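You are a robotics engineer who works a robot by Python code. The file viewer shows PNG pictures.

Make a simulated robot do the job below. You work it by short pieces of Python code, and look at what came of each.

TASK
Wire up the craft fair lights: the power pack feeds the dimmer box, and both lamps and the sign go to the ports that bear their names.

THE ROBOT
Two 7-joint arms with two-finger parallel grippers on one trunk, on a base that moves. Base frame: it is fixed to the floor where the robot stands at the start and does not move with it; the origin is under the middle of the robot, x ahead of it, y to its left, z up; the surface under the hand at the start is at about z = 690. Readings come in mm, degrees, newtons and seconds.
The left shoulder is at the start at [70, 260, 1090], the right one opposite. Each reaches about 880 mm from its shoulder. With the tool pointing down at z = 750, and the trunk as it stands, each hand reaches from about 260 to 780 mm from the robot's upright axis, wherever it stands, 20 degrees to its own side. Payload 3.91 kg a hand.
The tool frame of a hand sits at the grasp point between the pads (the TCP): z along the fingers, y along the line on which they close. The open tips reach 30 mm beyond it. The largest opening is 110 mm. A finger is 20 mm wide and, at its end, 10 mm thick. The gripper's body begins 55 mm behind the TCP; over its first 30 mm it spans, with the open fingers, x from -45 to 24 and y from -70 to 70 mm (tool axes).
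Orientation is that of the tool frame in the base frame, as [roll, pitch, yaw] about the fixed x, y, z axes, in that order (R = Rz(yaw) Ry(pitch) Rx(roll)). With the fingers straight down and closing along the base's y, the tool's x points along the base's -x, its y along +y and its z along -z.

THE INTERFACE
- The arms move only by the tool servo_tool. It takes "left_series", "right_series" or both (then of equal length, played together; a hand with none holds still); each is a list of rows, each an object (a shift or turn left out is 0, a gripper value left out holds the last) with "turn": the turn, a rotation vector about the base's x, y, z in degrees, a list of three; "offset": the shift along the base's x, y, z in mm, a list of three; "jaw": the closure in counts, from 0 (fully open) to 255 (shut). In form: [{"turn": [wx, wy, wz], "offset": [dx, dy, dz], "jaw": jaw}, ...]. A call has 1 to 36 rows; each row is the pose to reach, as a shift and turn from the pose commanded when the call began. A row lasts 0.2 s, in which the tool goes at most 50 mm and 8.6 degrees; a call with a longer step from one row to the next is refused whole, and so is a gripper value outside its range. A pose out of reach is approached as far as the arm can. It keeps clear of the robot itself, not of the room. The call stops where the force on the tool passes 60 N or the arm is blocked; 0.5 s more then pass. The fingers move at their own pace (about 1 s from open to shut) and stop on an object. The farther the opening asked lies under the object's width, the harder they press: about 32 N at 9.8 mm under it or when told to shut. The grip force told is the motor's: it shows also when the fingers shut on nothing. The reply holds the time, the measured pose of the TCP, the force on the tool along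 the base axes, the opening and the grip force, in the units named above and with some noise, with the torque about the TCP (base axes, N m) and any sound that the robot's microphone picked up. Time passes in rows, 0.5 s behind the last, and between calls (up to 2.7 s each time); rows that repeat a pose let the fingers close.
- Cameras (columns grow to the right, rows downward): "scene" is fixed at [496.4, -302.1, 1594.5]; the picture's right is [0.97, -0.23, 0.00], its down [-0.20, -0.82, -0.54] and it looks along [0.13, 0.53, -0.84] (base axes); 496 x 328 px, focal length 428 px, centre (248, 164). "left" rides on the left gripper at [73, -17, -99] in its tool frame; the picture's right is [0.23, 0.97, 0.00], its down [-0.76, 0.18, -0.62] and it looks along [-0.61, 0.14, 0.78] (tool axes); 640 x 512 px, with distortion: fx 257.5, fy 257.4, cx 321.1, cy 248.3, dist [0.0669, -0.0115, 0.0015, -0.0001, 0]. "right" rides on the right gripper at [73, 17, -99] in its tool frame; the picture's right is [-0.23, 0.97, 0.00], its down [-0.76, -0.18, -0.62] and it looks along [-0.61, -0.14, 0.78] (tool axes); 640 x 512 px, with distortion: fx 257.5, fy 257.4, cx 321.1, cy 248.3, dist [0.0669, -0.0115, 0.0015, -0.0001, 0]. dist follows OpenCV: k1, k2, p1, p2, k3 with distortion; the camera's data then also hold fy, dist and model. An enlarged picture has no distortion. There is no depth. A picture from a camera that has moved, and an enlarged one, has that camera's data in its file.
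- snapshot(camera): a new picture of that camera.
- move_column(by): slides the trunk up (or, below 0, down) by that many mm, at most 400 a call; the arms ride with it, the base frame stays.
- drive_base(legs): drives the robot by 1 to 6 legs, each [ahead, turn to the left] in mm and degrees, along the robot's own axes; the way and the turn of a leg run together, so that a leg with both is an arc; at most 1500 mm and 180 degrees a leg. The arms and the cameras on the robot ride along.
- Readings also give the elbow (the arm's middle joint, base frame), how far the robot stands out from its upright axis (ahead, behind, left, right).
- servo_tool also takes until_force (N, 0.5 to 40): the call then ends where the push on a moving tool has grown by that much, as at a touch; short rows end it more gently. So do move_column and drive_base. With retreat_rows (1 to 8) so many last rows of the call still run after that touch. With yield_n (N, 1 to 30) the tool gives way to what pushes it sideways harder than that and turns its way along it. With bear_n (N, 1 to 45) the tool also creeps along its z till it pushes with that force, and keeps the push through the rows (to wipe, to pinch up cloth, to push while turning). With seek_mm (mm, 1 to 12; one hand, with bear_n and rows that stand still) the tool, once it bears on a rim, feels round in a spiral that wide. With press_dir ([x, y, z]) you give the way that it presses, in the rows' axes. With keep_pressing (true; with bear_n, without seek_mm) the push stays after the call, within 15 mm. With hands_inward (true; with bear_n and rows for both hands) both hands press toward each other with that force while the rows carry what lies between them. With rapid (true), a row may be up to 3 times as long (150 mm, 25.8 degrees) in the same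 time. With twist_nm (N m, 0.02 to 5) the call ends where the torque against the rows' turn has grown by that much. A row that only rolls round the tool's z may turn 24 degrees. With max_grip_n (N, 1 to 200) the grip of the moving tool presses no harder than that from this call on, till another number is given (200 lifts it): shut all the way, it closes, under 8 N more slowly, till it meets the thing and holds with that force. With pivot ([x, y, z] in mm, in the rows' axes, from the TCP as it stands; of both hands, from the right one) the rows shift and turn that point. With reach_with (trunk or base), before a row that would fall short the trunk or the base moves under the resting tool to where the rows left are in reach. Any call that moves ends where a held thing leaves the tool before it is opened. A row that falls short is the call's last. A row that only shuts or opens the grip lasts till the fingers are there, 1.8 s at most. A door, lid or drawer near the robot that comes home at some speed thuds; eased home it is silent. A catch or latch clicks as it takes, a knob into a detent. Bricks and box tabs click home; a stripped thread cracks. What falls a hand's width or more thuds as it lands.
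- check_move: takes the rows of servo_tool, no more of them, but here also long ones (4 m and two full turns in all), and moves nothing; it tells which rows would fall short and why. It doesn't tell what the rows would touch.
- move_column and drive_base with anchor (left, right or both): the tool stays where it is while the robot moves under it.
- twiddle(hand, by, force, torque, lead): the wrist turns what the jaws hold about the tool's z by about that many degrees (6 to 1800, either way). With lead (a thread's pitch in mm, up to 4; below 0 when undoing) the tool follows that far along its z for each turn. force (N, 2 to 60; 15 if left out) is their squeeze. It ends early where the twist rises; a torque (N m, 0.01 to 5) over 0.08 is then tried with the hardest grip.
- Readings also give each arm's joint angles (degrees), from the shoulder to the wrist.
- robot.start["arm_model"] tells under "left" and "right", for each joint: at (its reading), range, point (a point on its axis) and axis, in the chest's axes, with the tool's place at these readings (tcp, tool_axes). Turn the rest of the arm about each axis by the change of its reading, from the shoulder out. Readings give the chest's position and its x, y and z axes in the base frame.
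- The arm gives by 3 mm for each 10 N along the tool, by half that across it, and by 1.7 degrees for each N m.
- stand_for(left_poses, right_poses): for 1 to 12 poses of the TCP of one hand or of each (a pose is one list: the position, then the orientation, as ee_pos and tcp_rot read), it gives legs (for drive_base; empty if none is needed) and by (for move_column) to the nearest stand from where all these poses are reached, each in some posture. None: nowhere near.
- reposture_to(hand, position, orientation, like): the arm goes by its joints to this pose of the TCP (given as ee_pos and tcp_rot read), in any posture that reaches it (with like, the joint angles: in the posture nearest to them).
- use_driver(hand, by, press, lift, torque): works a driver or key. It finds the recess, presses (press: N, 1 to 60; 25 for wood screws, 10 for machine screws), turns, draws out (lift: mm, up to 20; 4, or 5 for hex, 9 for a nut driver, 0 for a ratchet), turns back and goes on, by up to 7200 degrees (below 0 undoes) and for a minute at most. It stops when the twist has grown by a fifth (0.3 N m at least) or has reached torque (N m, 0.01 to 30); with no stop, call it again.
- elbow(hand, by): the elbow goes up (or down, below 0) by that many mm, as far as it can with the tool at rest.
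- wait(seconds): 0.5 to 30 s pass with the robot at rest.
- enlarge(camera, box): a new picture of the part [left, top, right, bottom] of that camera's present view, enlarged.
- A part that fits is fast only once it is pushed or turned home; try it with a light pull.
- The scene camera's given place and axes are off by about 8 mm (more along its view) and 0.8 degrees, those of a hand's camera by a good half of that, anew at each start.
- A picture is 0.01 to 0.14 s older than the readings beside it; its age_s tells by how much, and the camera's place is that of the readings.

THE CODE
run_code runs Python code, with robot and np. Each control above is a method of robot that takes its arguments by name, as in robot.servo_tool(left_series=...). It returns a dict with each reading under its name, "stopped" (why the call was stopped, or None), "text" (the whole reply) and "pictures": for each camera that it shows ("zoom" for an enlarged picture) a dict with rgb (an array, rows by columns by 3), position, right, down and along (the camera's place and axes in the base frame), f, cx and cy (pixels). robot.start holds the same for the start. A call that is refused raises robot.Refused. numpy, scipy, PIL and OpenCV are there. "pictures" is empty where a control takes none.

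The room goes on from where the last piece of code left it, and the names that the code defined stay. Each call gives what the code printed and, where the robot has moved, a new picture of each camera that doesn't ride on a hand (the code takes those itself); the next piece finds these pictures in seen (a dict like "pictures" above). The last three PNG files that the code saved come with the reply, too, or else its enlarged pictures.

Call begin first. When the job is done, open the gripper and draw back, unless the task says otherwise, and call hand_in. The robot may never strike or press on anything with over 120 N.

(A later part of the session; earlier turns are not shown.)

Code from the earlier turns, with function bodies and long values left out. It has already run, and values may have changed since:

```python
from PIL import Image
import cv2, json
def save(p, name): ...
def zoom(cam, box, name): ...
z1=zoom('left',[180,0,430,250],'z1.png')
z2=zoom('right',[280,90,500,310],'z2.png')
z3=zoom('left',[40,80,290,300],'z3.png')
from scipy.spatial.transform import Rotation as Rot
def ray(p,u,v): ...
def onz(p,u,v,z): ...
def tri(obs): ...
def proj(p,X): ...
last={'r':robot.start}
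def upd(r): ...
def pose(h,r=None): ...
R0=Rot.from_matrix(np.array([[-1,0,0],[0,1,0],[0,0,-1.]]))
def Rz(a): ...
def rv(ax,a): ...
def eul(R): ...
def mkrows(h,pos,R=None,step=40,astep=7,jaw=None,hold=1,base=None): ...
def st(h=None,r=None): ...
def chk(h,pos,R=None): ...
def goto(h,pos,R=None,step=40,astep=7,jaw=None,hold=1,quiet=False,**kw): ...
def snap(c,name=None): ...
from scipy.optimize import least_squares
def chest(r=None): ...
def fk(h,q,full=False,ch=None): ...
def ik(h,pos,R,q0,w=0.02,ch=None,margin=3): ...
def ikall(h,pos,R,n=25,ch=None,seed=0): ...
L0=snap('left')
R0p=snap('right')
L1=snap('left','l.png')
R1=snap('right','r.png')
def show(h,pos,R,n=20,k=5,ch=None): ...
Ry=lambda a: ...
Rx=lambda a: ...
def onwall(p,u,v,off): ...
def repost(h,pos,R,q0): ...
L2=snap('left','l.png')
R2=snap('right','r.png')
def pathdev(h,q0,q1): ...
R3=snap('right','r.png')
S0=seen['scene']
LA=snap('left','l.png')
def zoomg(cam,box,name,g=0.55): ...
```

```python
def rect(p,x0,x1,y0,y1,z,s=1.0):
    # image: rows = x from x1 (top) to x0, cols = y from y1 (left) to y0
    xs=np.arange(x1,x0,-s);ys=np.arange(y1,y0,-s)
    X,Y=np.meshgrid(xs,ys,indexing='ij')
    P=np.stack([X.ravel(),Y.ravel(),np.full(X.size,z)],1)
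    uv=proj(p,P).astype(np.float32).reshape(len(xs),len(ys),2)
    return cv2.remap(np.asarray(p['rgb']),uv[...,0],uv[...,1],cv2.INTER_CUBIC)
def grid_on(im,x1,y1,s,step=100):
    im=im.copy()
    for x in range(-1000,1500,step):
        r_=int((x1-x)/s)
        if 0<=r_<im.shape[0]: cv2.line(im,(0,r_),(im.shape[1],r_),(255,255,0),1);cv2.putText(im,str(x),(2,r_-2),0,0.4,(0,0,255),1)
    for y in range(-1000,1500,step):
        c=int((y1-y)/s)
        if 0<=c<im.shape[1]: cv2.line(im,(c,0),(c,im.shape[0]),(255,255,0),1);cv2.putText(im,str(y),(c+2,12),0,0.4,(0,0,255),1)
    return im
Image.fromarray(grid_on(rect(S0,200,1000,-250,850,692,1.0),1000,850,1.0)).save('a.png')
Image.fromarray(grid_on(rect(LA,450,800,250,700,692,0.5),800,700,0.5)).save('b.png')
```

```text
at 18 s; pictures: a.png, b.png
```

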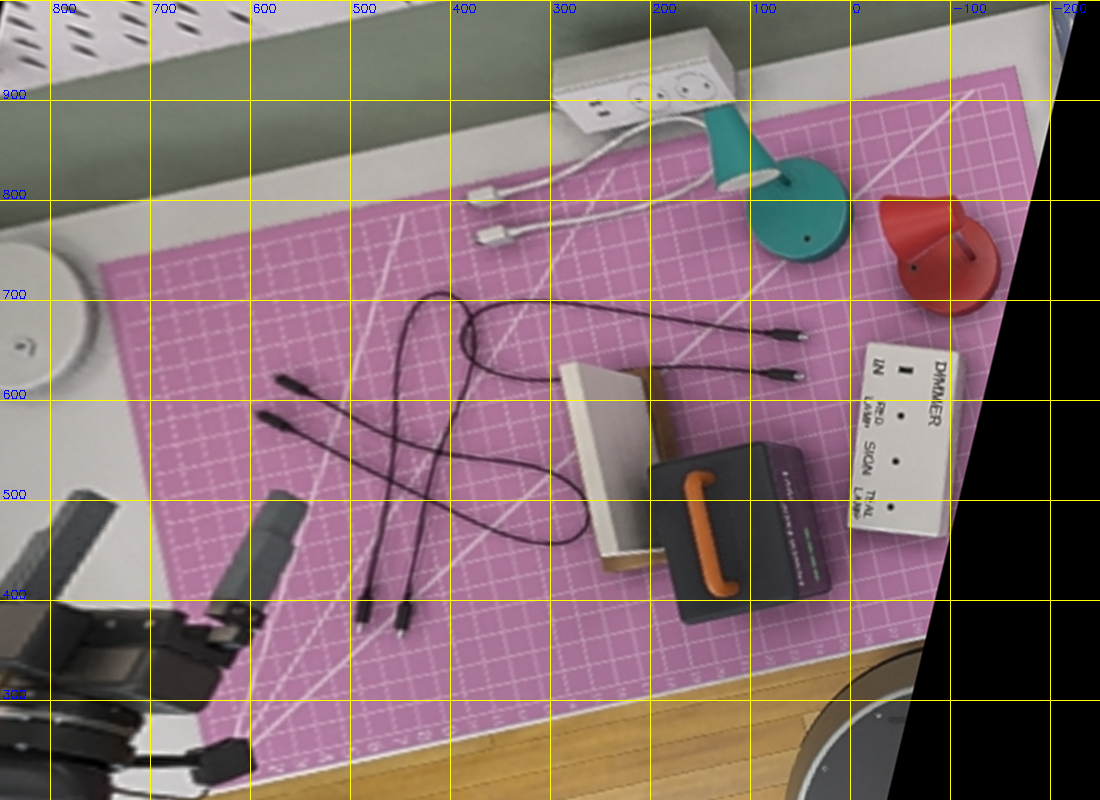

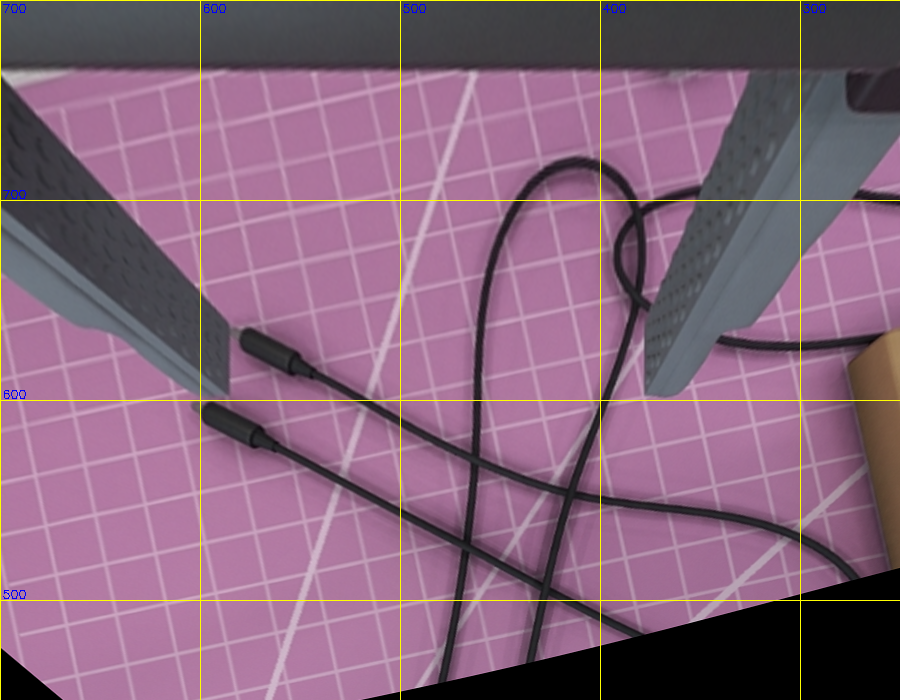

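```python
goto('left',[560,440,980],Ry(-25)*R0,quiet=True)
r=upd(robot.move_column(by=-90));st()
CAL={'left':[LA,L0],'right':[R0p]}
def tool(az,tilt,cam='low'):
    # tool z leans by tilt toward azimuth az; camera on the low side or the up side
    R=Rz(az)*Ry(-tilt)*R0
    return R if cam=='low' else R*Rz(180)
views=[([690,400,800],tool(0,0)),([650,430,810],tool(50,10)),([450,480,810],tool(0,-5)),([520,520,800],tool(-40,15)),([560,340,860],tool(-70,10)),([480,500,860],tool(70,10))]
for p,R in views:
    q,e=ik('left',np.array(p,float),R,last['r']['left_joint angles']);print(p,q,round(e,1))
```

```text
left pos [558.2 437.6 892.2] rot [179.8  24.8 179.8] F [ 0.2  0.7 -0.7] T [-0.01, 0.03, 0.03] open 109.8 ff 0.1 J [ 41  55 -43  93 -69 -35 105] elb [ 241  557 1121] stopped None
right pos [ 479.8 -299.9  960.7] rot [ 180.    60.1 -179.9] F [ 0.3 -0.6 -0.3] T [0.01, 0.02, -0.03] open 110.0 ff 0.2 J [ -8  22  -5 133  -8 -63  30] elb [  54 -401  924] stopped None
[690, 400, 800] [ 59.9  11.2   6.   10.5  -0.9 -69.6 -11.8] 6.0
[650, 430, 810] [ 56.2  25.4 -34.7  30.2 -63.4 -51.4 113.7] 0.0
[450, 480, 810] [ 49.5  55.1 -64.8  78.4 -81.  -17.9 107.5] 0.0
[520, 520, 800] [ 43.7  56.  -54.8  64.5 -63.   -8.7  45.3] 0.0
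[560, 340, 860] [ 58.5  41.  -62.7  74.6 -81.  -16.8  44.9] 0.0
[480, 500, 860] [ 43.   57.9 -48.4  84.  -81.  -29.2 169. ] 26.4
at 22 s; pictures: scene
```

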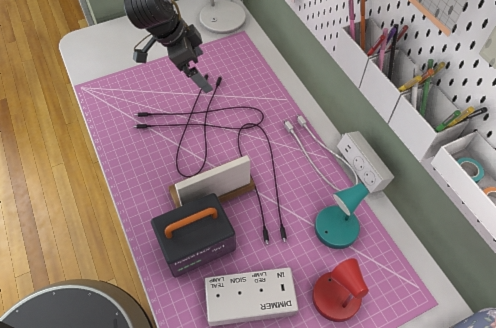

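```python
def go(h,pos,R=None,**kw):
    t=chk(h,pos,R)
    if 'every row is in reach' not in t:
        print('NOT MOVED',t);return None
    return goto(h,pos,R,**kw)
r=upd(robot.elbow(hand='left',by=-120));st('left')
if go('left',[690,400,800],tool(0,8)):
    p=snap('left','l1.png');CAL['left'].append(p);LW=p
    uv=proj(p,[780,365,695])[0];print(uv)
    ZW=zoomg('left',[uv[0]-54,uv[1]-43,uv[0]+54,uv[1]+43],'z1.png',0.9)
```

```text
left pos [559.7 439.9 888.6] rot [180.   24.8 179.8] F [-0.5 -0.5  0.4] T [0.0, 0.0, 0.01] open 109.8 ff 0.1 J [ 30  44 -15  90 -83 -46  96] elb [ 236  518 1055] stopped None
left pos [687.6 397.8 800.8] rot [179.9   8.2 179.6] F [ 0.6 -0.2 -0.7] T [0.02, 0.02, 0.03] open 109.8 ff 0.1 J [ 62  17 -18   6 -40 -51  30] elb [ 406  360 1137] stopped None
[270.3 224.6]
at 25 s; pictures: scene, l1.png, z1.png
```

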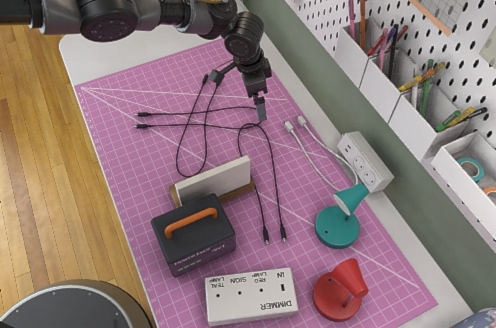

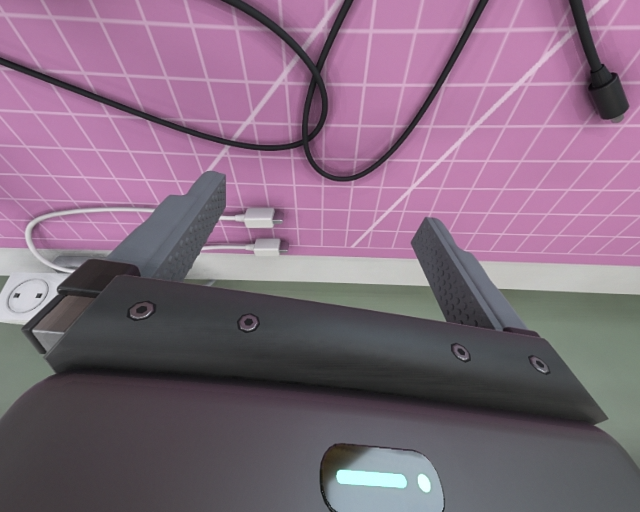

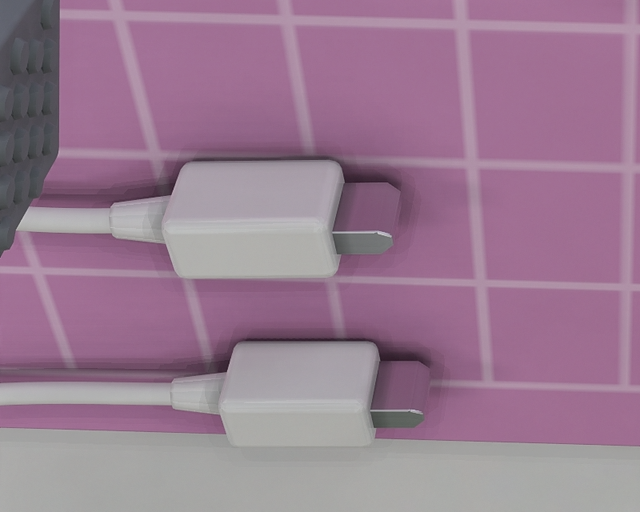

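```python
def zat(cam,p,X,name,w=108,g=0.9):
    uv=proj(p,X)[0];h=w*0.8 if cam!='scene' else w*328/496
    W,H=(640,512) if cam!='scene' else (496,328)
    u=np.clip(uv[0],w/2,W-w/2);v=np.clip(uv[1],h/2,H-h/2)
    return zoomg(cam,[round(u-w/2),round(v-h/2),round(u+w/2),round(v+h/2)],name,g)
if go('left',[660,450,790],tool(-55,25)):
    p=snap('left','l1.png');CAL['left'].append(p);LW2=p
    ZW2=zat('left',p,[785,370,697],'z1.png')
if go('left',[540,330,870],tool(-80,8)):
    p=snap('left','l2.png');CAL['left'].append(p);LS=p
```

```text
left pos [661.8 450.7 790.1] rot [-179.7   25.   125.6] F [ 0.  -0.1  0.1] T [0.01, 0.0, 0.0] open 109.8 ff 0.0 J [ 55  24  29   7 -29 -62 -64] elb [ 365  428 1107] stopped None
NOT MOVED left hand would fall short: row 5 (row 5: joint 6 at its end (1 is at the shoulder); short by 9.0 mm and 2.0 degrees; another posture of the arm reaches the last pose; with reach_with the robot looks for a place from which the rows are in reach)
at 27 s; pictures: scene, l1.png, z1.png
```

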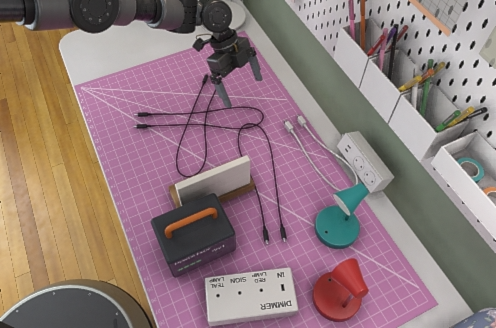

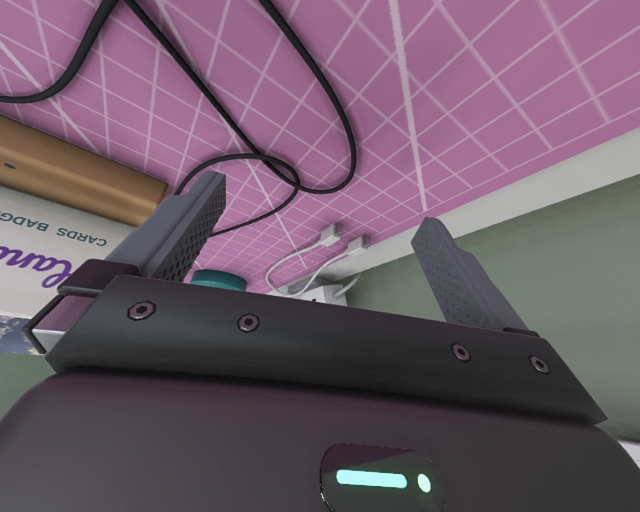

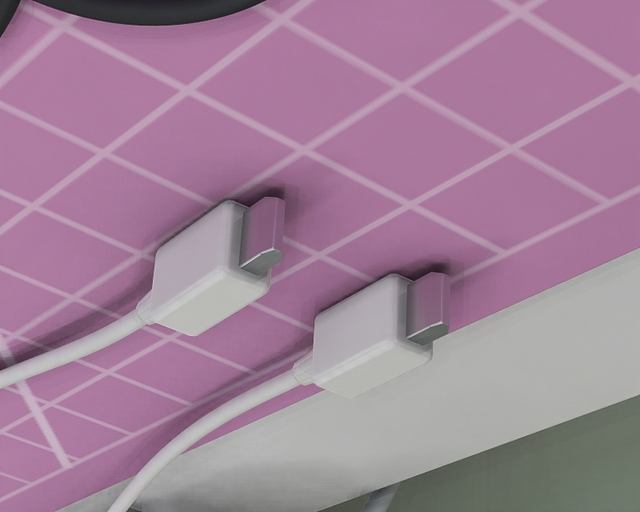

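```python
if go('left',[560,380,830],tool(-70,20)):
    p=snap('left','l2.png');CAL['left'].append(p);LS=p
    ZS=zat('left',p,[533,236,710],'z1.png')
if go('left',[450,450,790],tool(0,0)):
    p=snap('left','l1.png');CAL['left'].append(p);LC=p
```

```text
left pos [560.7 380.  831.2] rot [179.7  19.8 109.8] F [-0.2  0.3 -0.2] T [0.0, 0.0, 0.03] open 109.8 ff 0.1 J [  42   -3   67   68  -71 -114  -54] elb [ 332  269 1007] stopped None
left pos [448.8 450.  789.3] rot [-179.9    0.  -179.8] F [ 0.4 -0.6 -0.1] T [0.0, 0.0, 0.0] open 109.8 ff 0.0 J [  11   14    8   91   42 -109  -51] elb [173 360 928] stopped None
at 33 s; pictures: scene, l2.png, z1.png, l1.png
```

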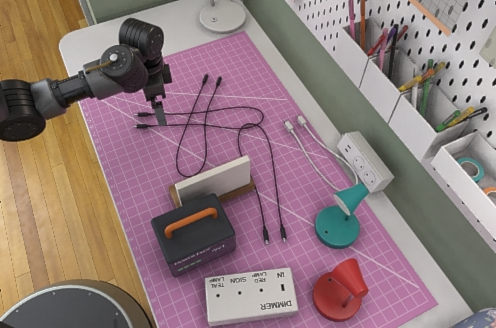

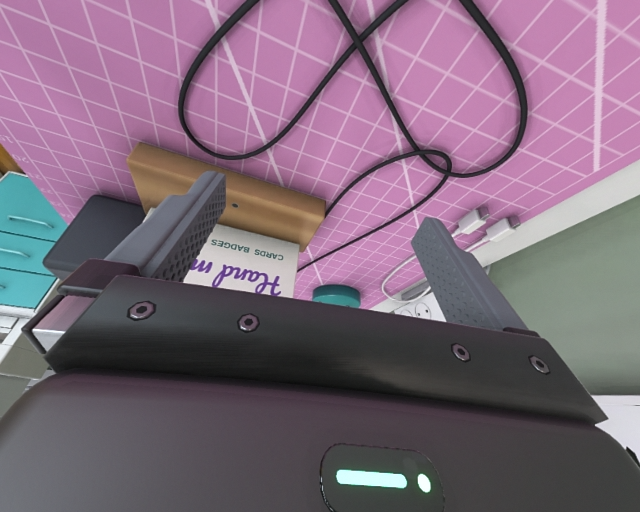

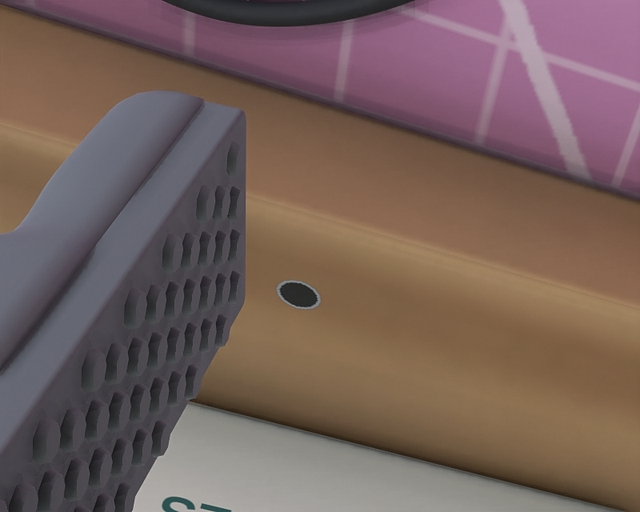

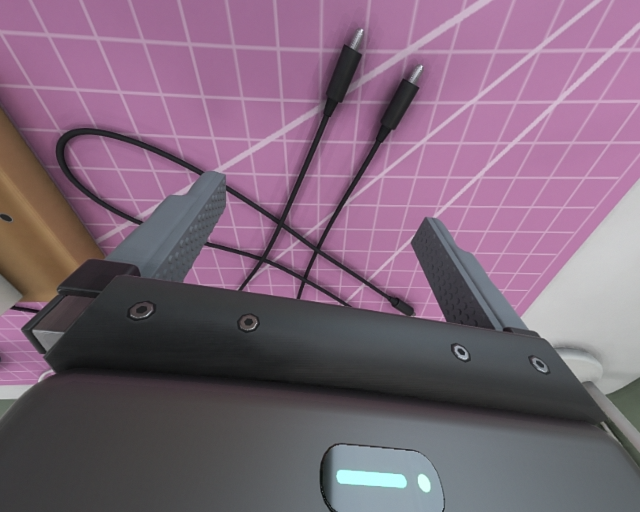

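```python
ZC=zat('left',LC,[392,465,697],'z2.png',w=140)
go('right',[500,-200,900],tool(30,40))
if go('right',[520,-90,840],tool(80,20)):
    p=snap('right','r1.png');CAL['right'].append(p);RA=p
    ZA=zat('right',p,[520,35,755],'z1.png')
```

```text
right pos [ 498.5 -200.3  900.4] rot [-179.9   39.9 -150.2] F [ 0.3 -0.4 -0.7] T [0.01, -0.01, 0.0] open 110.0 ff 0.1 J [ 26  38 -34 119 -66 -50  89] elb [ 228 -475 1013] stopped None
right pos [520.1 -91.2 840.6] rot [ 179.8   19.8 -100.1] F [0.1 0.2 0.6] T [0.01, 0.01, 0.01] open 110.0 ff 0.1 J [ 57  22 -71  85 -72 -22  59] elb [ 377 -376 1090] stopped None
at 37 s; pictures: scene, z2.png, r1.png, z1.png
```

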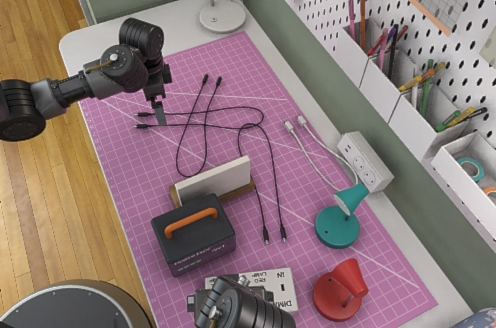

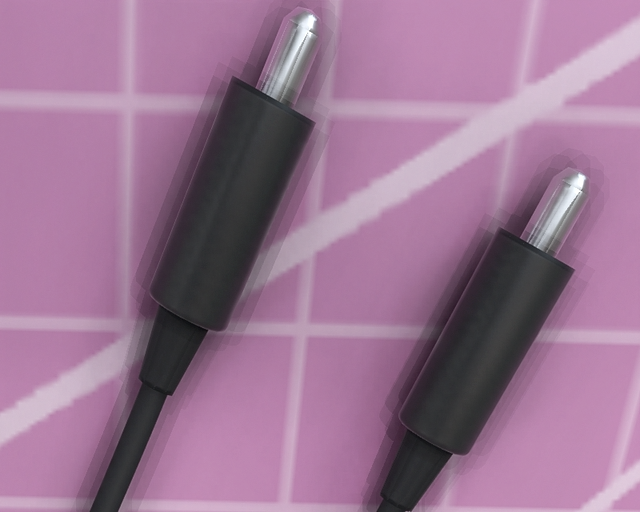

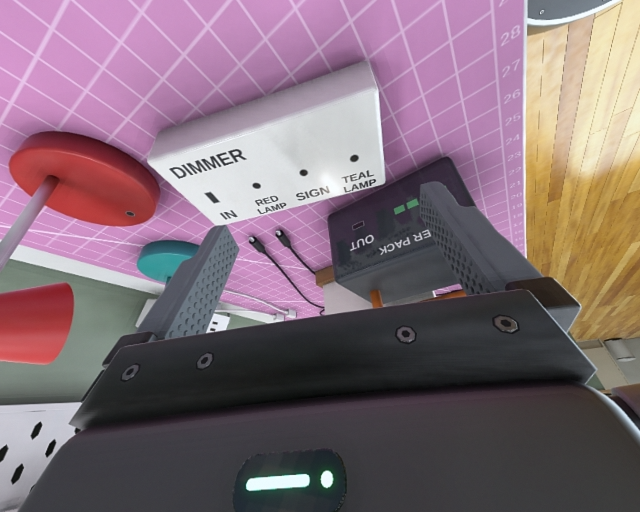

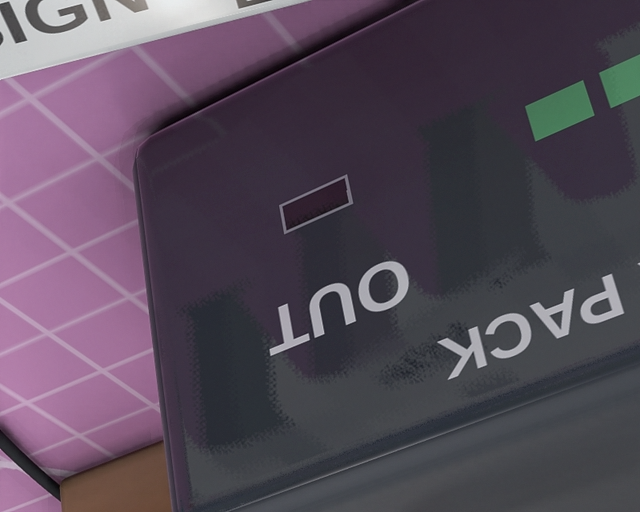

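```python
ZA2=zat('right',RA,[575,-57,733],'z1.png',w=200)
if go('right',[600,-40,840],tool(110,5)):
    p=snap('right','r1.png');CAL['right'].append(p);RB=p
    ZB=zat('right',p,[520,35,745],'z2.png')
    ZB2=zat('right',p,[575,-57,733],'z3.png',w=260)
if go('right',[640,-50,850],tool(20,5)):
    p=snap('right','r2.png');CAL['right'].append(p);RC=p
```

```text
right pos [600.1 -38.3 840.5] rot [-179.9    5.2  -69.9] F [ 0.2 -0.2  0.1] T [0.02, -0.03, 0.03] open 110.0 ff 0.1 J [ 73  -5 -92  35 -74  -5  19] elb [ 429 -194 1165] stopped None
right pos [641.4 -50.2 849.5] rot [ 179.8    4.9 -160.3] F [0.3 0.4 0. ] T [-0.01, 0.01, 0.02] open 110.0 ff 0.1 J [ 70  -8 -71  22 -73 -27  92] elb [ 419 -176 1161] stopped None
at 42 s; pictures: scene, z2.png, z3.png, r2.png
```

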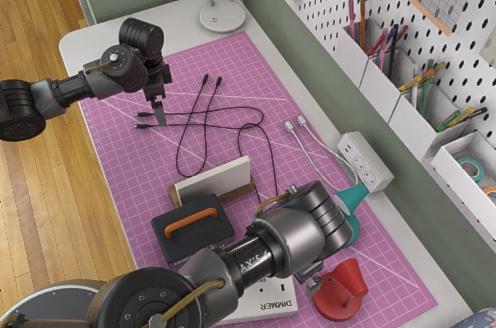

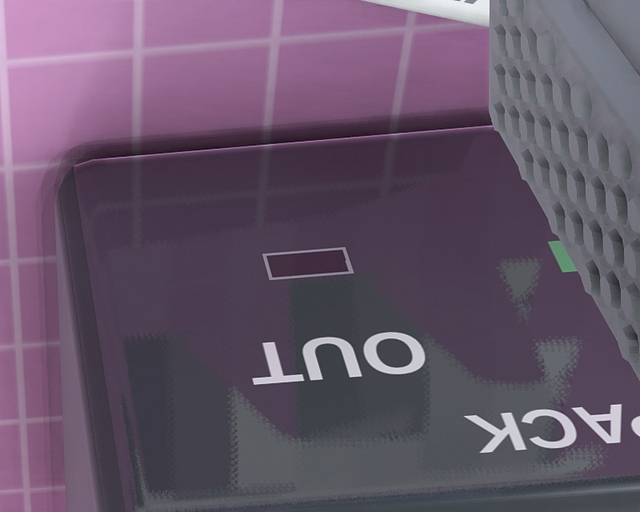

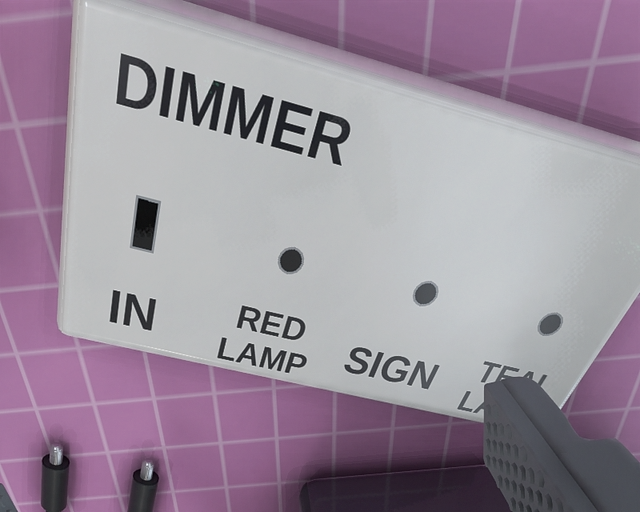

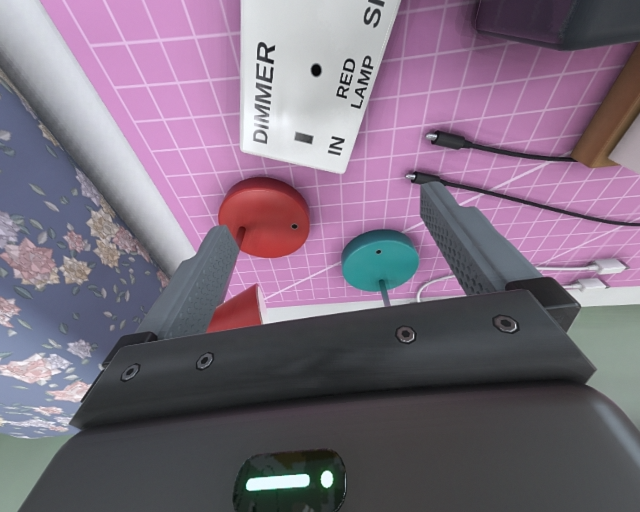

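```python
ZC1=zoomg('right',[260,180,420,308],'z1.png',0.9)
if go('right',[560,-110,900],tool(-10,15)):
    p=snap('right','r1.png');CAL['right'].append(p);RD=p
if go('right',[450,-130,850],tool(40,20)):
    p=snap('right','r2.png');CAL['right'].append(p);RE=p
```

```text
right pos [ 557.8 -108.9  898.3] rot [-179.9   15.1  170.3] F [ 0.1  0.4 -0.4] T [0.01, 0.01, 0.02] open 110.0 ff 0.0 J [ 75  14 -89  87 -84 -30 171] elb [ 431 -320 1182] stopped None
right pos [ 450.6 -131.2  851. ] rot [-179.6   20.  -139.9] F [-0.3  0.5  0.4] T [0.01, -0.02, -0.02] open 110.0 ff 0.0 J [  70   30 -101  114  -59  -37  123] elb [ 388 -422 1158] stopped None
at 46 s; pictures: scene, z1.png, r1.png, r2.png
```

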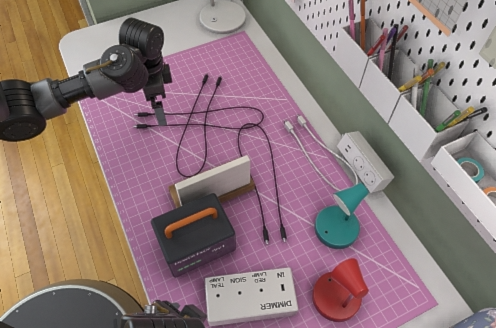

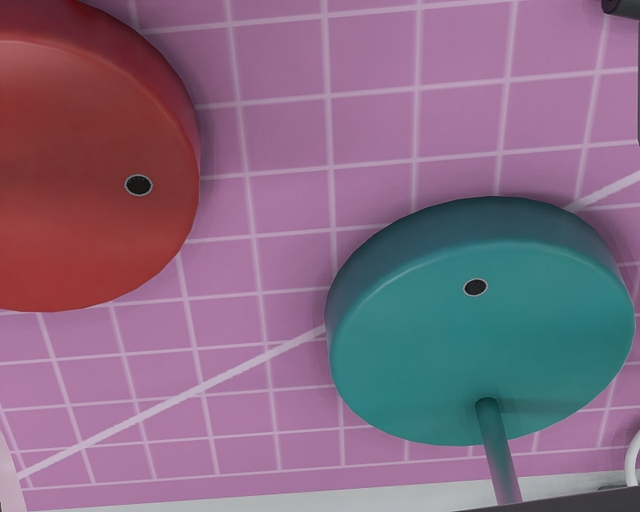

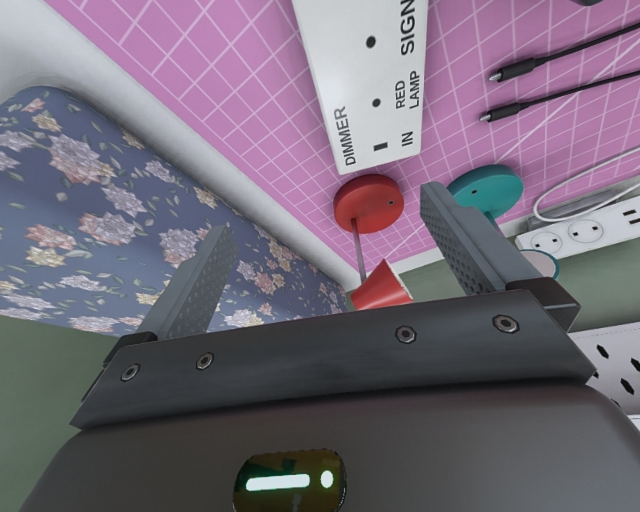

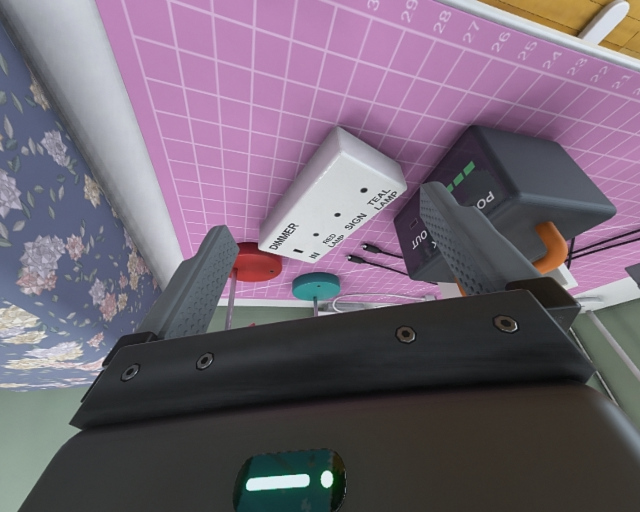

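```python
from scipy import ndimage as ndi
GA=np.radians(12.3)
def detect(p,z=692,rad=260,s=0.5,ang=None):
    ang=GA if ang is None else ang
    e1=np.array([np.cos(ang),np.sin(ang)]);e2=np.array([-e1[1],e1[0]])
    c=np.array(p['position'])[:2]+np.array(p['along'])[:2]*80
    n=int(2*rad/s);t=(np.arange(n)-n/2)*s
    A,B=np.meshgrid(t,t,indexing='ij')
    XY=c+A[...,None]*e1+B[...,None]*e2
    P=np.concatenate([XY.reshape(-1,2),np.full((n*n,1),z)],1)
    D=P-np.array(p['position']);zc=D@np.array(p['along']);dist=np.linalg.norm(D,axis=1)
    uv=proj(p,P).astype(np.float32);H,W=p['rgb'].shape[:2]
    ok=((zc>0.5*dist)&(uv[:,0]>3)&(uv[:,0]<W-4)&(uv[:,1]>3)&(uv[:,1]<H-4)&(-D[:,2]/dist>0.5)).reshape(n,n)
    uv=uv.reshape(n,n,2)
    im=cv2.remap(np.asarray(p['rgb']),uv[...,0],uv[...,1],cv2.INTER_CUBIC).astype(np.float32)
    pink=(im[...,0]>im[...,1]+8)&(im[...,2]>im[...,1]+3)&(im[...,0]>110)&(im[...,2]>100)&ok
    good=ndi.minimum_filter(pink.astype(np.uint8),size=int(13/s))>0
    g=im[...,1]
    ra=-ndi.gaussian_filter(g,(1.0/s,3.0/s),order=(2,0));rb=-ndi.gaussian_filter(g,(3.0/s,1.0/s),order=(0,2))
    sc=np.minimum(ra,rb)*good
    mx=(sc==ndi.maximum_filter(sc,size=int(15/s)))&(sc>0.25*np.percentile(sc[good],99.7))
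    out=[]
    for i,j in zip(*np.nonzero(mx)):
        if not(4<i<n-5 and 4<j<n-5) or not good[i-2:i+3,j-2:j+3].all(): continue
        ii=i-2+np.argmax(ra[i-2:i+3,j]);jj=j-2+np.argmax(rb[i,j-2:j+3])
        a=ra[ii-1:ii+2,j];b=rb[i,jj-1:jj+2]
        di=0.5*(a[0]-a[2])/(a[0]-2*a[1]+a[2]);dj=0.5*(b[0]-b[2])/(b[0]-2*b[1]+b[2])
        if abs(di)>1 or abs(dj)>1: continue
        xy=c+(t[ii]+di*s)*e1+(t[jj]+dj*s)*e2
        out.append([xy[0],xy[1],z])
    out=np.array(out);return out,proj(p,out)
DET={h:[detect(p) for p in CAL[h]] for h in CAL}
e1=np.array([np.cos(GA),np.sin(GA)]);e2=np.array([-e1[1],e1[0]])
for h in CAL:
    for P,uv in DET[h]:
        res=[]
        for e in (e1,e2):
            a=P[:,:2]@e;pit=np.arange(23,28,0.02);z=np.array([np.exp(2j*np.pi*(a-a.mean())/k).mean() for k in pit]);k=np.argmax(abs(z))
            g0=a.mean()+np.angle(z[k])/2/np.pi*pit[k]
            res+=[pit[k],abs(z[k]),g0,g0%25.4]
        print(h,len(P),np.round(res,2).tolist())
```

```text
code27:13: RuntimeWarning: overflow encountered in cast
  uv=proj(p,P).astype(np.float32);H,W=p['rgb'].shape[:2]
left 128 [25.4, 0.91, 694.35, 8.55, 25.48, 0.89, 368.8, 13.2]
left 183 [25.34, 0.86, 617.94, 8.34, 25.38, 0.82, 394.91, 13.91]
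left 104 [25.3, 0.89, 795.72, 8.32, 25.34, 0.87, 241.62, 13.02]
left 70 [25.7, 0.77, 773.19, 11.19, 25.52, 0.79, 264.45, 10.45]
left 103 [25.52, 0.79, 670.1, 9.7, 25.3, 0.86, 189.26, 11.46]
left 95 [25.5, 0.84, 543.11, 9.71, 25.5, 0.77, 394.85, 13.85]
right 111 [25.36, 0.89, 493.71, 11.11, 25.32, 0.83, -243.53, 10.47]
right 75 [25.6, 0.73, 543.83, 10.43, 25.52, 0.79, -135.17, 17.23]
right 73 [25.42, 0.95, 590.72, 6.52, 25.22, 0.92, -109.9, 17.1]
right 86 [25.44, 0.86, 672.41, 12.01, 25.32, 0.89, -166.5, 11.3]
right 83 [25.54, 0.95, 621.79, 12.19, 25.38, 0.9, -220.09, 8.51]
right 81 [25.46, 0.97, 471.36, 14.16, 25.56, 0.93, -215.58, 13.02]
at 46 s; pictures: none, as the robot has not moved
```

```python
def camR(p):
    M=np.array([p['right'],p['down'],p['along']],float).T
    return Rot.from_matrix(M).as_matrix()
def adj(p,d):
    M=camR(p);q=dict(p);q['position']=np.array(p['position'])+M@d[:3]
    M2=M@Rot.from_rotvec(np.radians(d[3:6])).as_matrix()
    q['right'],q['down'],q['along']=M2.T;return q
def gridpt(g,ij):
    a=np.radians(g[2]);e1=np.array([np.cos(a),np.sin(a)]);e2=np.array([-e1[1],e1[0]])
    ij=ij*25.4
    return np.c_[g[:2]+ij[:,:1]*e1+ij[:,1:]*e2,np.full(len(ij),g[3])]
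def grididx(g,P):
    a=np.radians(g[2]);e1=np.array([np.cos(a),np.sin(a)]);e2=np.array([-e1[1],e1[0]])
    d=P[:,:2]-g[:2];f=np.c_[d@e1,d@e2]/25.4;return np.round(f),np.linalg.norm(f-np.round(f),axis=1)*25.4
o=(10+25.4*24)*e1+(13+25.4*4)*e2
G=np.array([o[0],o[1],12.3,692.])
obs=[]
for hi,h in enumerate(['left','right']):
    for p,(P,uv) in zip(CAL[h],DET[h]):
        ij,er=grididx(G,P);k=er<9;obs.append([hi,p,ij[k],uv[k]])
def resid(x):
    out=[x[4:10]/np.array([4,4,4,.5,.5,.5]),x[10:16]/np.array([4,4,4,.5,.5,.5])]
    for n,(hi,p,ij,uv) in enumerate(obs):
        dn=x[16+6*n:22+6*n]
        q=adj(p,x[4+6*hi:10+6*hi]+dn)
        out.append(((proj(q,gridpt(x[:4],ij))-uv)/0.4).ravel());out.append(dn/np.array([.6,.6,.6,.12,.12,.12]))
    return np.concatenate(out)
x=np.r_[G,np.zeros(12+6*len(obs))]
for it in range(3):
    x=least_squares(resid,x,loss='soft_l1',f_scale=2).x
    for n,ob in enumerate(obs):
        hi,p,ij,uv=ob;q=adj(p,x[4+6*hi:10+6*hi]+x[16+6*n:22+6*n]);er=np.linalg.norm(proj(q,gridpt(x[:4],ij))-uv,axis=1);k=er<(2.5,1.2,1.0)[it];ob[2]=ij[k];ob[3]=uv[k]
        if it==2: print(hi,k.sum(),round(float(np.median(er)),2),np.round(x[16+6*n:22+6*n],2).tolist())
G=x[:4];DC={'left':x[4:10],'right':x[10:16]}
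print(np.round(G,2).tolist(),{k:np.round(v,2).tolist() for k,v in DC.items()})
```

```text
0 118 0.23 [0.08, 0.3, 0.55, 0.01, 0.0, -0.03]
0 161 0.22 [0.0, 0.23, -1.0, 0.04, -0.1, -0.01]
0 92 0.28 [-0.17, 0.77, -0.83, 0.0, 0.01, -0.0]
0 57 0.28 [-0.23, -1.02, 0.42, -0.08, 0.11, -0.06]
0 86 0.26 [-0.19, -0.18, 0.38, -0.07, 0.06, 0.07]
0 82 0.29 [0.48, -0.24, 0.17, 0.08, -0.07, 0.05]
1 95 0.14 [0.07, 0.24, -0.09, 0.01, -0.06, 0.05]
1 54 0.3 [-0.16, 0.15, 0.47, 0.04, -0.01, 0.1]
1 70 0.21 [-0.27, -0.96, 0.28, -0.14, -0.06, -0.04]
1 79 0.22 [-0.51, 0.58, 0.15, 0.05, 0.07, -0.08]
1 77 0.18 [0.13, 0.23, -0.37, 0.01, -0.0, -0.06]
1 78 0.24 [0.86, -0.46, -0.58, 0.02, 0.07, 0.02]
[579.01, 242.08, 12.13, 693.66] {'left': [-2.61, -0.71, -1.26, -0.27, 0.1, 0.05], 'right': [-0.14, -2.63, -5.37, -0.01, 0.06, -0.18]}
at 46 s; pictures: none, as the robot has not moved
```

```python
import warnings;warnings.filterwarnings('ignore')
ZT=G[3]
def cal(p,h): return adj(p,DC[h])
def refine(p,h,verbose=False,rad=260):
    q=cal(p,h) if h in DC else p
    try:
        P,uv=detect(q,z=ZT,ang=np.radians(G[2]),rad=rad)
        ij,er=grididx(G,P);k=er<5;X=gridpt(G,ij[k]);uv=uv[k]
    except Exception as e: X=[]
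    if len(X)<8:
        print('few grid points',len(X));return q
    f=lambda d: np.r_[((proj(adj(q,d),X)-uv)/0.4).ravel(),d/np.array([.7,.7,.7,.15,.15,.15])]
    d=least_squares(f,np.zeros(6),loss='cauchy',f_scale=1.5).x
    if verbose: print('refine',len(X),np.round(d,2).tolist())
    return adj(q,d)
def withpose(z,q):
    z=dict(z)
    for k in ['position','right','down','along']: z[k]=q[k]
    return z
rRA,rRB,rRC,rRD,rRE,rR0=[refine(p,'right') for p in (RA,RB,RC,RD,RE,R0p)]
rLW,rLW2,rLS,rLC,rLA,rL0=[refine(p,'left') for p in (LW,LW2,LS,LC,LA,L0)]
def T(n,obs):
    X,e=tri(obs);print(n,X,e);return X
zb2=withpose(ZB2,rRB);zb=withpose(ZB,rRB);za=withpose(ZA,rRA);zc1=withpose(ZC1,rRC);z2r=withpose(z2,rR0);z1r=withpose(z1,rL0);zs=withpose(ZS,rLS)
SK={}
SK['IN']=T('IN',[(zb2,145.5,224),(rRA,211.5,197.5),(rRC,303,137.5),(rRD,380.5,146),(z2r,198,306)])
SK['RED']=T('RED',[(zb2,291,260),(rRA,256.5,185.5),(rRC,316,70),(rRD,376,102.5),(z2r,193,255)])
SK['SIGN']=T('SIGN',[(zb2,425.5,293.5),(rRA,303.5,172.5),(rRD,371,42),(z2r,188,197)])
SK['TEAL']=T('TEAL',[(zb2,550,324),(rRA,354,158),(rRE,363.5,190),(z2r,182,131)])
SK['redl']=T('redl',[(zc1,138.5,185),(rRA,130.5,213),(rRD,391,202.5),(z2r,215,391)])
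SK['teall']=T('teall',[(zc1,475.5,287),(rRD,475,192),(z2r,335,395),(withpose(z3,rL0),130,310)])
SK['sign']=T('sign',[(zs,298.5,294.5),(z1r,67,221),(rLC,5,217.5)])
cs=[T('out',[(za,*a),(zb,*b)]) for a,b in [((280,205),(263,254)),((347,176),(346,247)),((353,204),(353,273)),((285,234),(271,279))]]
SK['OUT']=np.mean(cs,0);print(SK['OUT'])
for uv in [(135,196),(160,199),(154,252),(130,248)]: print(onz(zb2,*uv,SK['IN'][2]))
```

```text
IN [629.3 -63.4 734.4] [0.6 0.6 0.3 0.4 0.6]
RED [585.4 -58.4 734.5] [0.4 0.2 0.1 0.1 0.4]
SIGN [541.7 -53.2 734.5] [0.4 0.3 0.3 0.3]
TEAL [497.9 -48.3 734.3] [0.4 0.2 0.2 0.5]
redl [733.9 -66.2 715. ] [0.1 0.7 0.4 0.5]
teall [762.4  38.7 716.1] [0.4 0.7 0.7 0.2]
sign [529.9 238.1 722.8] [0.2 0.3 0.4]
out [525.9  41.3 733.3] [0. 0.]
out [511.9  37.7 733.9] [0.1 0.1]
out [511.9  38.2 740.2] [0.1 0.1]
out [525.9  40.9 740.4] [0.1 0.1]
[518.9  39.5 736.9]
[631.9 -70.7 734.4]
[624.9 -70.7 734.4]
[626.1 -56.  734.4]
[633.1 -56.3 734.4]
at 46 s; pictures: none, as the robot has not moved
```

```python
def crop(p,box,k=3):
    im=Image.fromarray(p['rgb']).crop(box);return im.resize((im.width*k,im.height*k),Image.BICUBIC)
rR1,rR2,rR3=[refine(p,'right',True) for p in (R1,R2,R3)]
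rL1,rL2=[refine(p,'left',True) for p in (L1,L2)]
# scene camera
P,uv=detect(S0,z=ZT,ang=np.radians(G[2]),rad=600)
ij,er=grididx(G,P);print(len(P),np.percentile(er,[10,50,90]))
obsS=[(SK['IN'],(283,287.3)),(SK['TEAL'],(218,295.3))]
crop(R1,(290,190,440,290),5).save('a.png')
crop(L1,(0,120,180,250),5).save('b.png')
crop(S0,(300,170,400,328),5).save('c.png')
```

```text
refine 109 [0.02, 0.63, -1.4, -0.02, 0.0, 0.02]
refine 111 [0.07, 0.45, -1.77, -0.01, -0.02, 0.03]
few grid points 0
refine 171 [0.18, 0.39, -0.84, 0.04, -0.01, 0.1]
refine 179 [0.11, 0.45, -3.12, -0.04, 0.09, -0.04]
406 [ 6.3  8.6 13.4]
at 46 s; pictures: a.png, b.png, c.png
```

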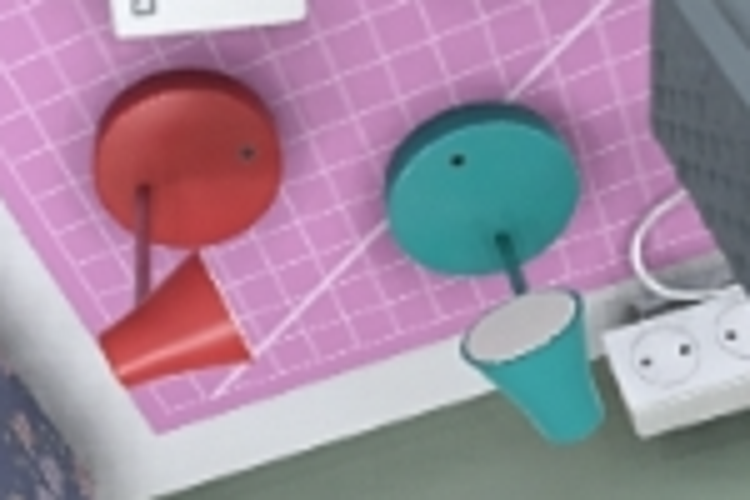

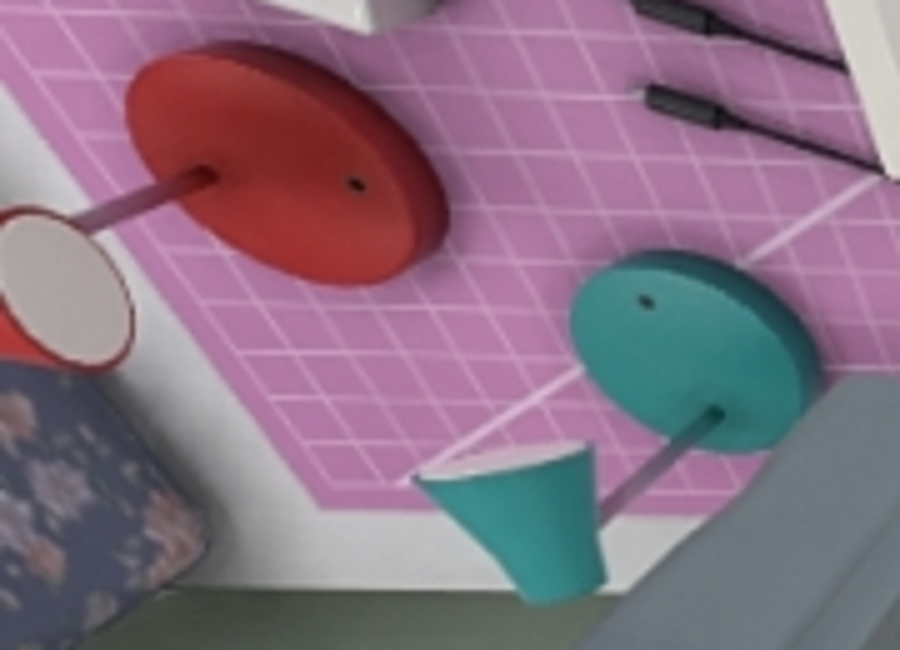

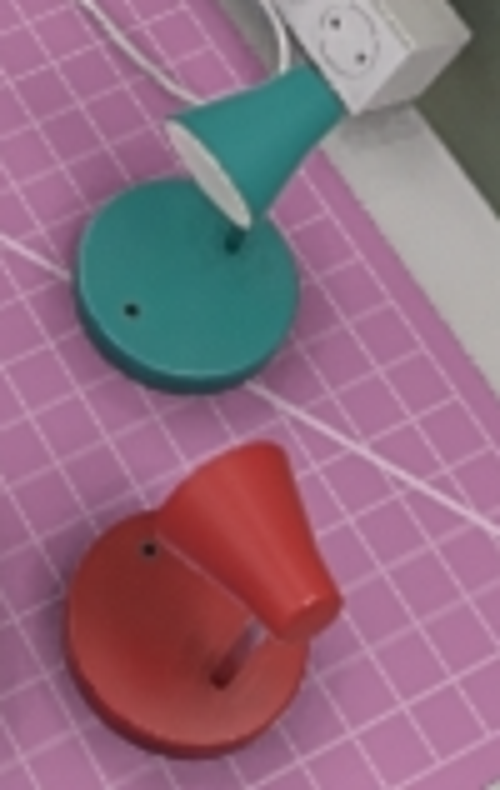

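```python
# scene calibration
k1=[(SK['teall'],(300+131/5-.5,170+310/5-.5)),(SK['redl'],(300+149/5-.5,170+549/5-.5)),(SK['IN'],(283,287.3)),(SK['TEAL'],(218,295.3))]
Xs=np.array([a for a,b in k1]);Us=np.array([b for a,b in k1])
d=least_squares(lambda d:np.r_[((proj(adj(S0,d),Xs)-Us)/.5).ravel(),d/np.array([8,8,10,.8,.8,.8])],np.zeros(6)).x
for it in range(3):
    q=adj(S0,d);P,uv=detect(q,z=ZT,ang=np.radians(G[2]),rad=600);ij,er=grididx(G,P);k=er<7;X=gridpt(G,ij[k])
    d=least_squares(lambda d:np.r_[((proj(adj(S0,d),np.r_[X,Xs])-np.r_[uv[k],Us])/.4).ravel(),d/np.array([8,8,10,.8,.8,.8])],d,loss='cauchy').x
    print(len(P),np.percentile(er,[10,50,90]),d)
DC['scene']=d;rS=adj(S0,d)
a=lambda u,v:(rR1,290+u/5-.5,190+v/5-.5)
b=lambda u,v:(rL1,u/5-.5,120+v/5-.5)
c=lambda u,v:(rS,300+u/5-.5,170+v/5-.5)
T('teal mouth',[a(522,327),b(503,462),c(210,172)])
T('teal back',[a(574,422),b(566,585),c(328,85)])
T('teal stem',[a(503,240),b(713,415),c(233,243)])
T('red mouth',[a(225,305),b(58,288),c(218,485)])
T('red back',[a(112,360),c(310,612)])
T('red stem',[a(144,190),b(205,178),c(222,678)])
print('teal rim',onz(*a(462,350),833),onz(*a(582,298),833))
crop(R1,(340,10,520,190),5).save('a.png')
crop(L1,(100,10,260,170),5).save('b.png')
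crop(S0,(140,145,270,285),5).save('c.png')
```

```text
394 [ 1.3  6.2 11.8] [ 4.5 -6.8 -5.1 -0.   0.   0.2]
396 [ 0.2  7.4 11.7] [ 4.5 -7.2 -5.1 -0.1  0.   0.2]
400 [ 0.3  7.  11.7] [ 4.5 -7.2 -5.1 -0.1  0.   0.2]
teal mouth [778.3  44.2 831.5] [0.5 0.2 0.4]
teal back [830.8  62.4 844.8] [0.6 2.9 3.3]
teal stem [816.5  57.5 717.7] [0.3 0.2 0.3]
red mouth [734.2 -81.9 833.5] [1.4 1.1 1.4]
red back [ 745.3 -136.5  846.3] [1.4 1.4]
red stem [ 743.7 -123.7  715.9] [0.6 0.6 0.1]
teal rim [784.9  17.2 833. ] [765.9  70.9 833. ]
at 46 s; pictures: a.png, b.png, c.png
```

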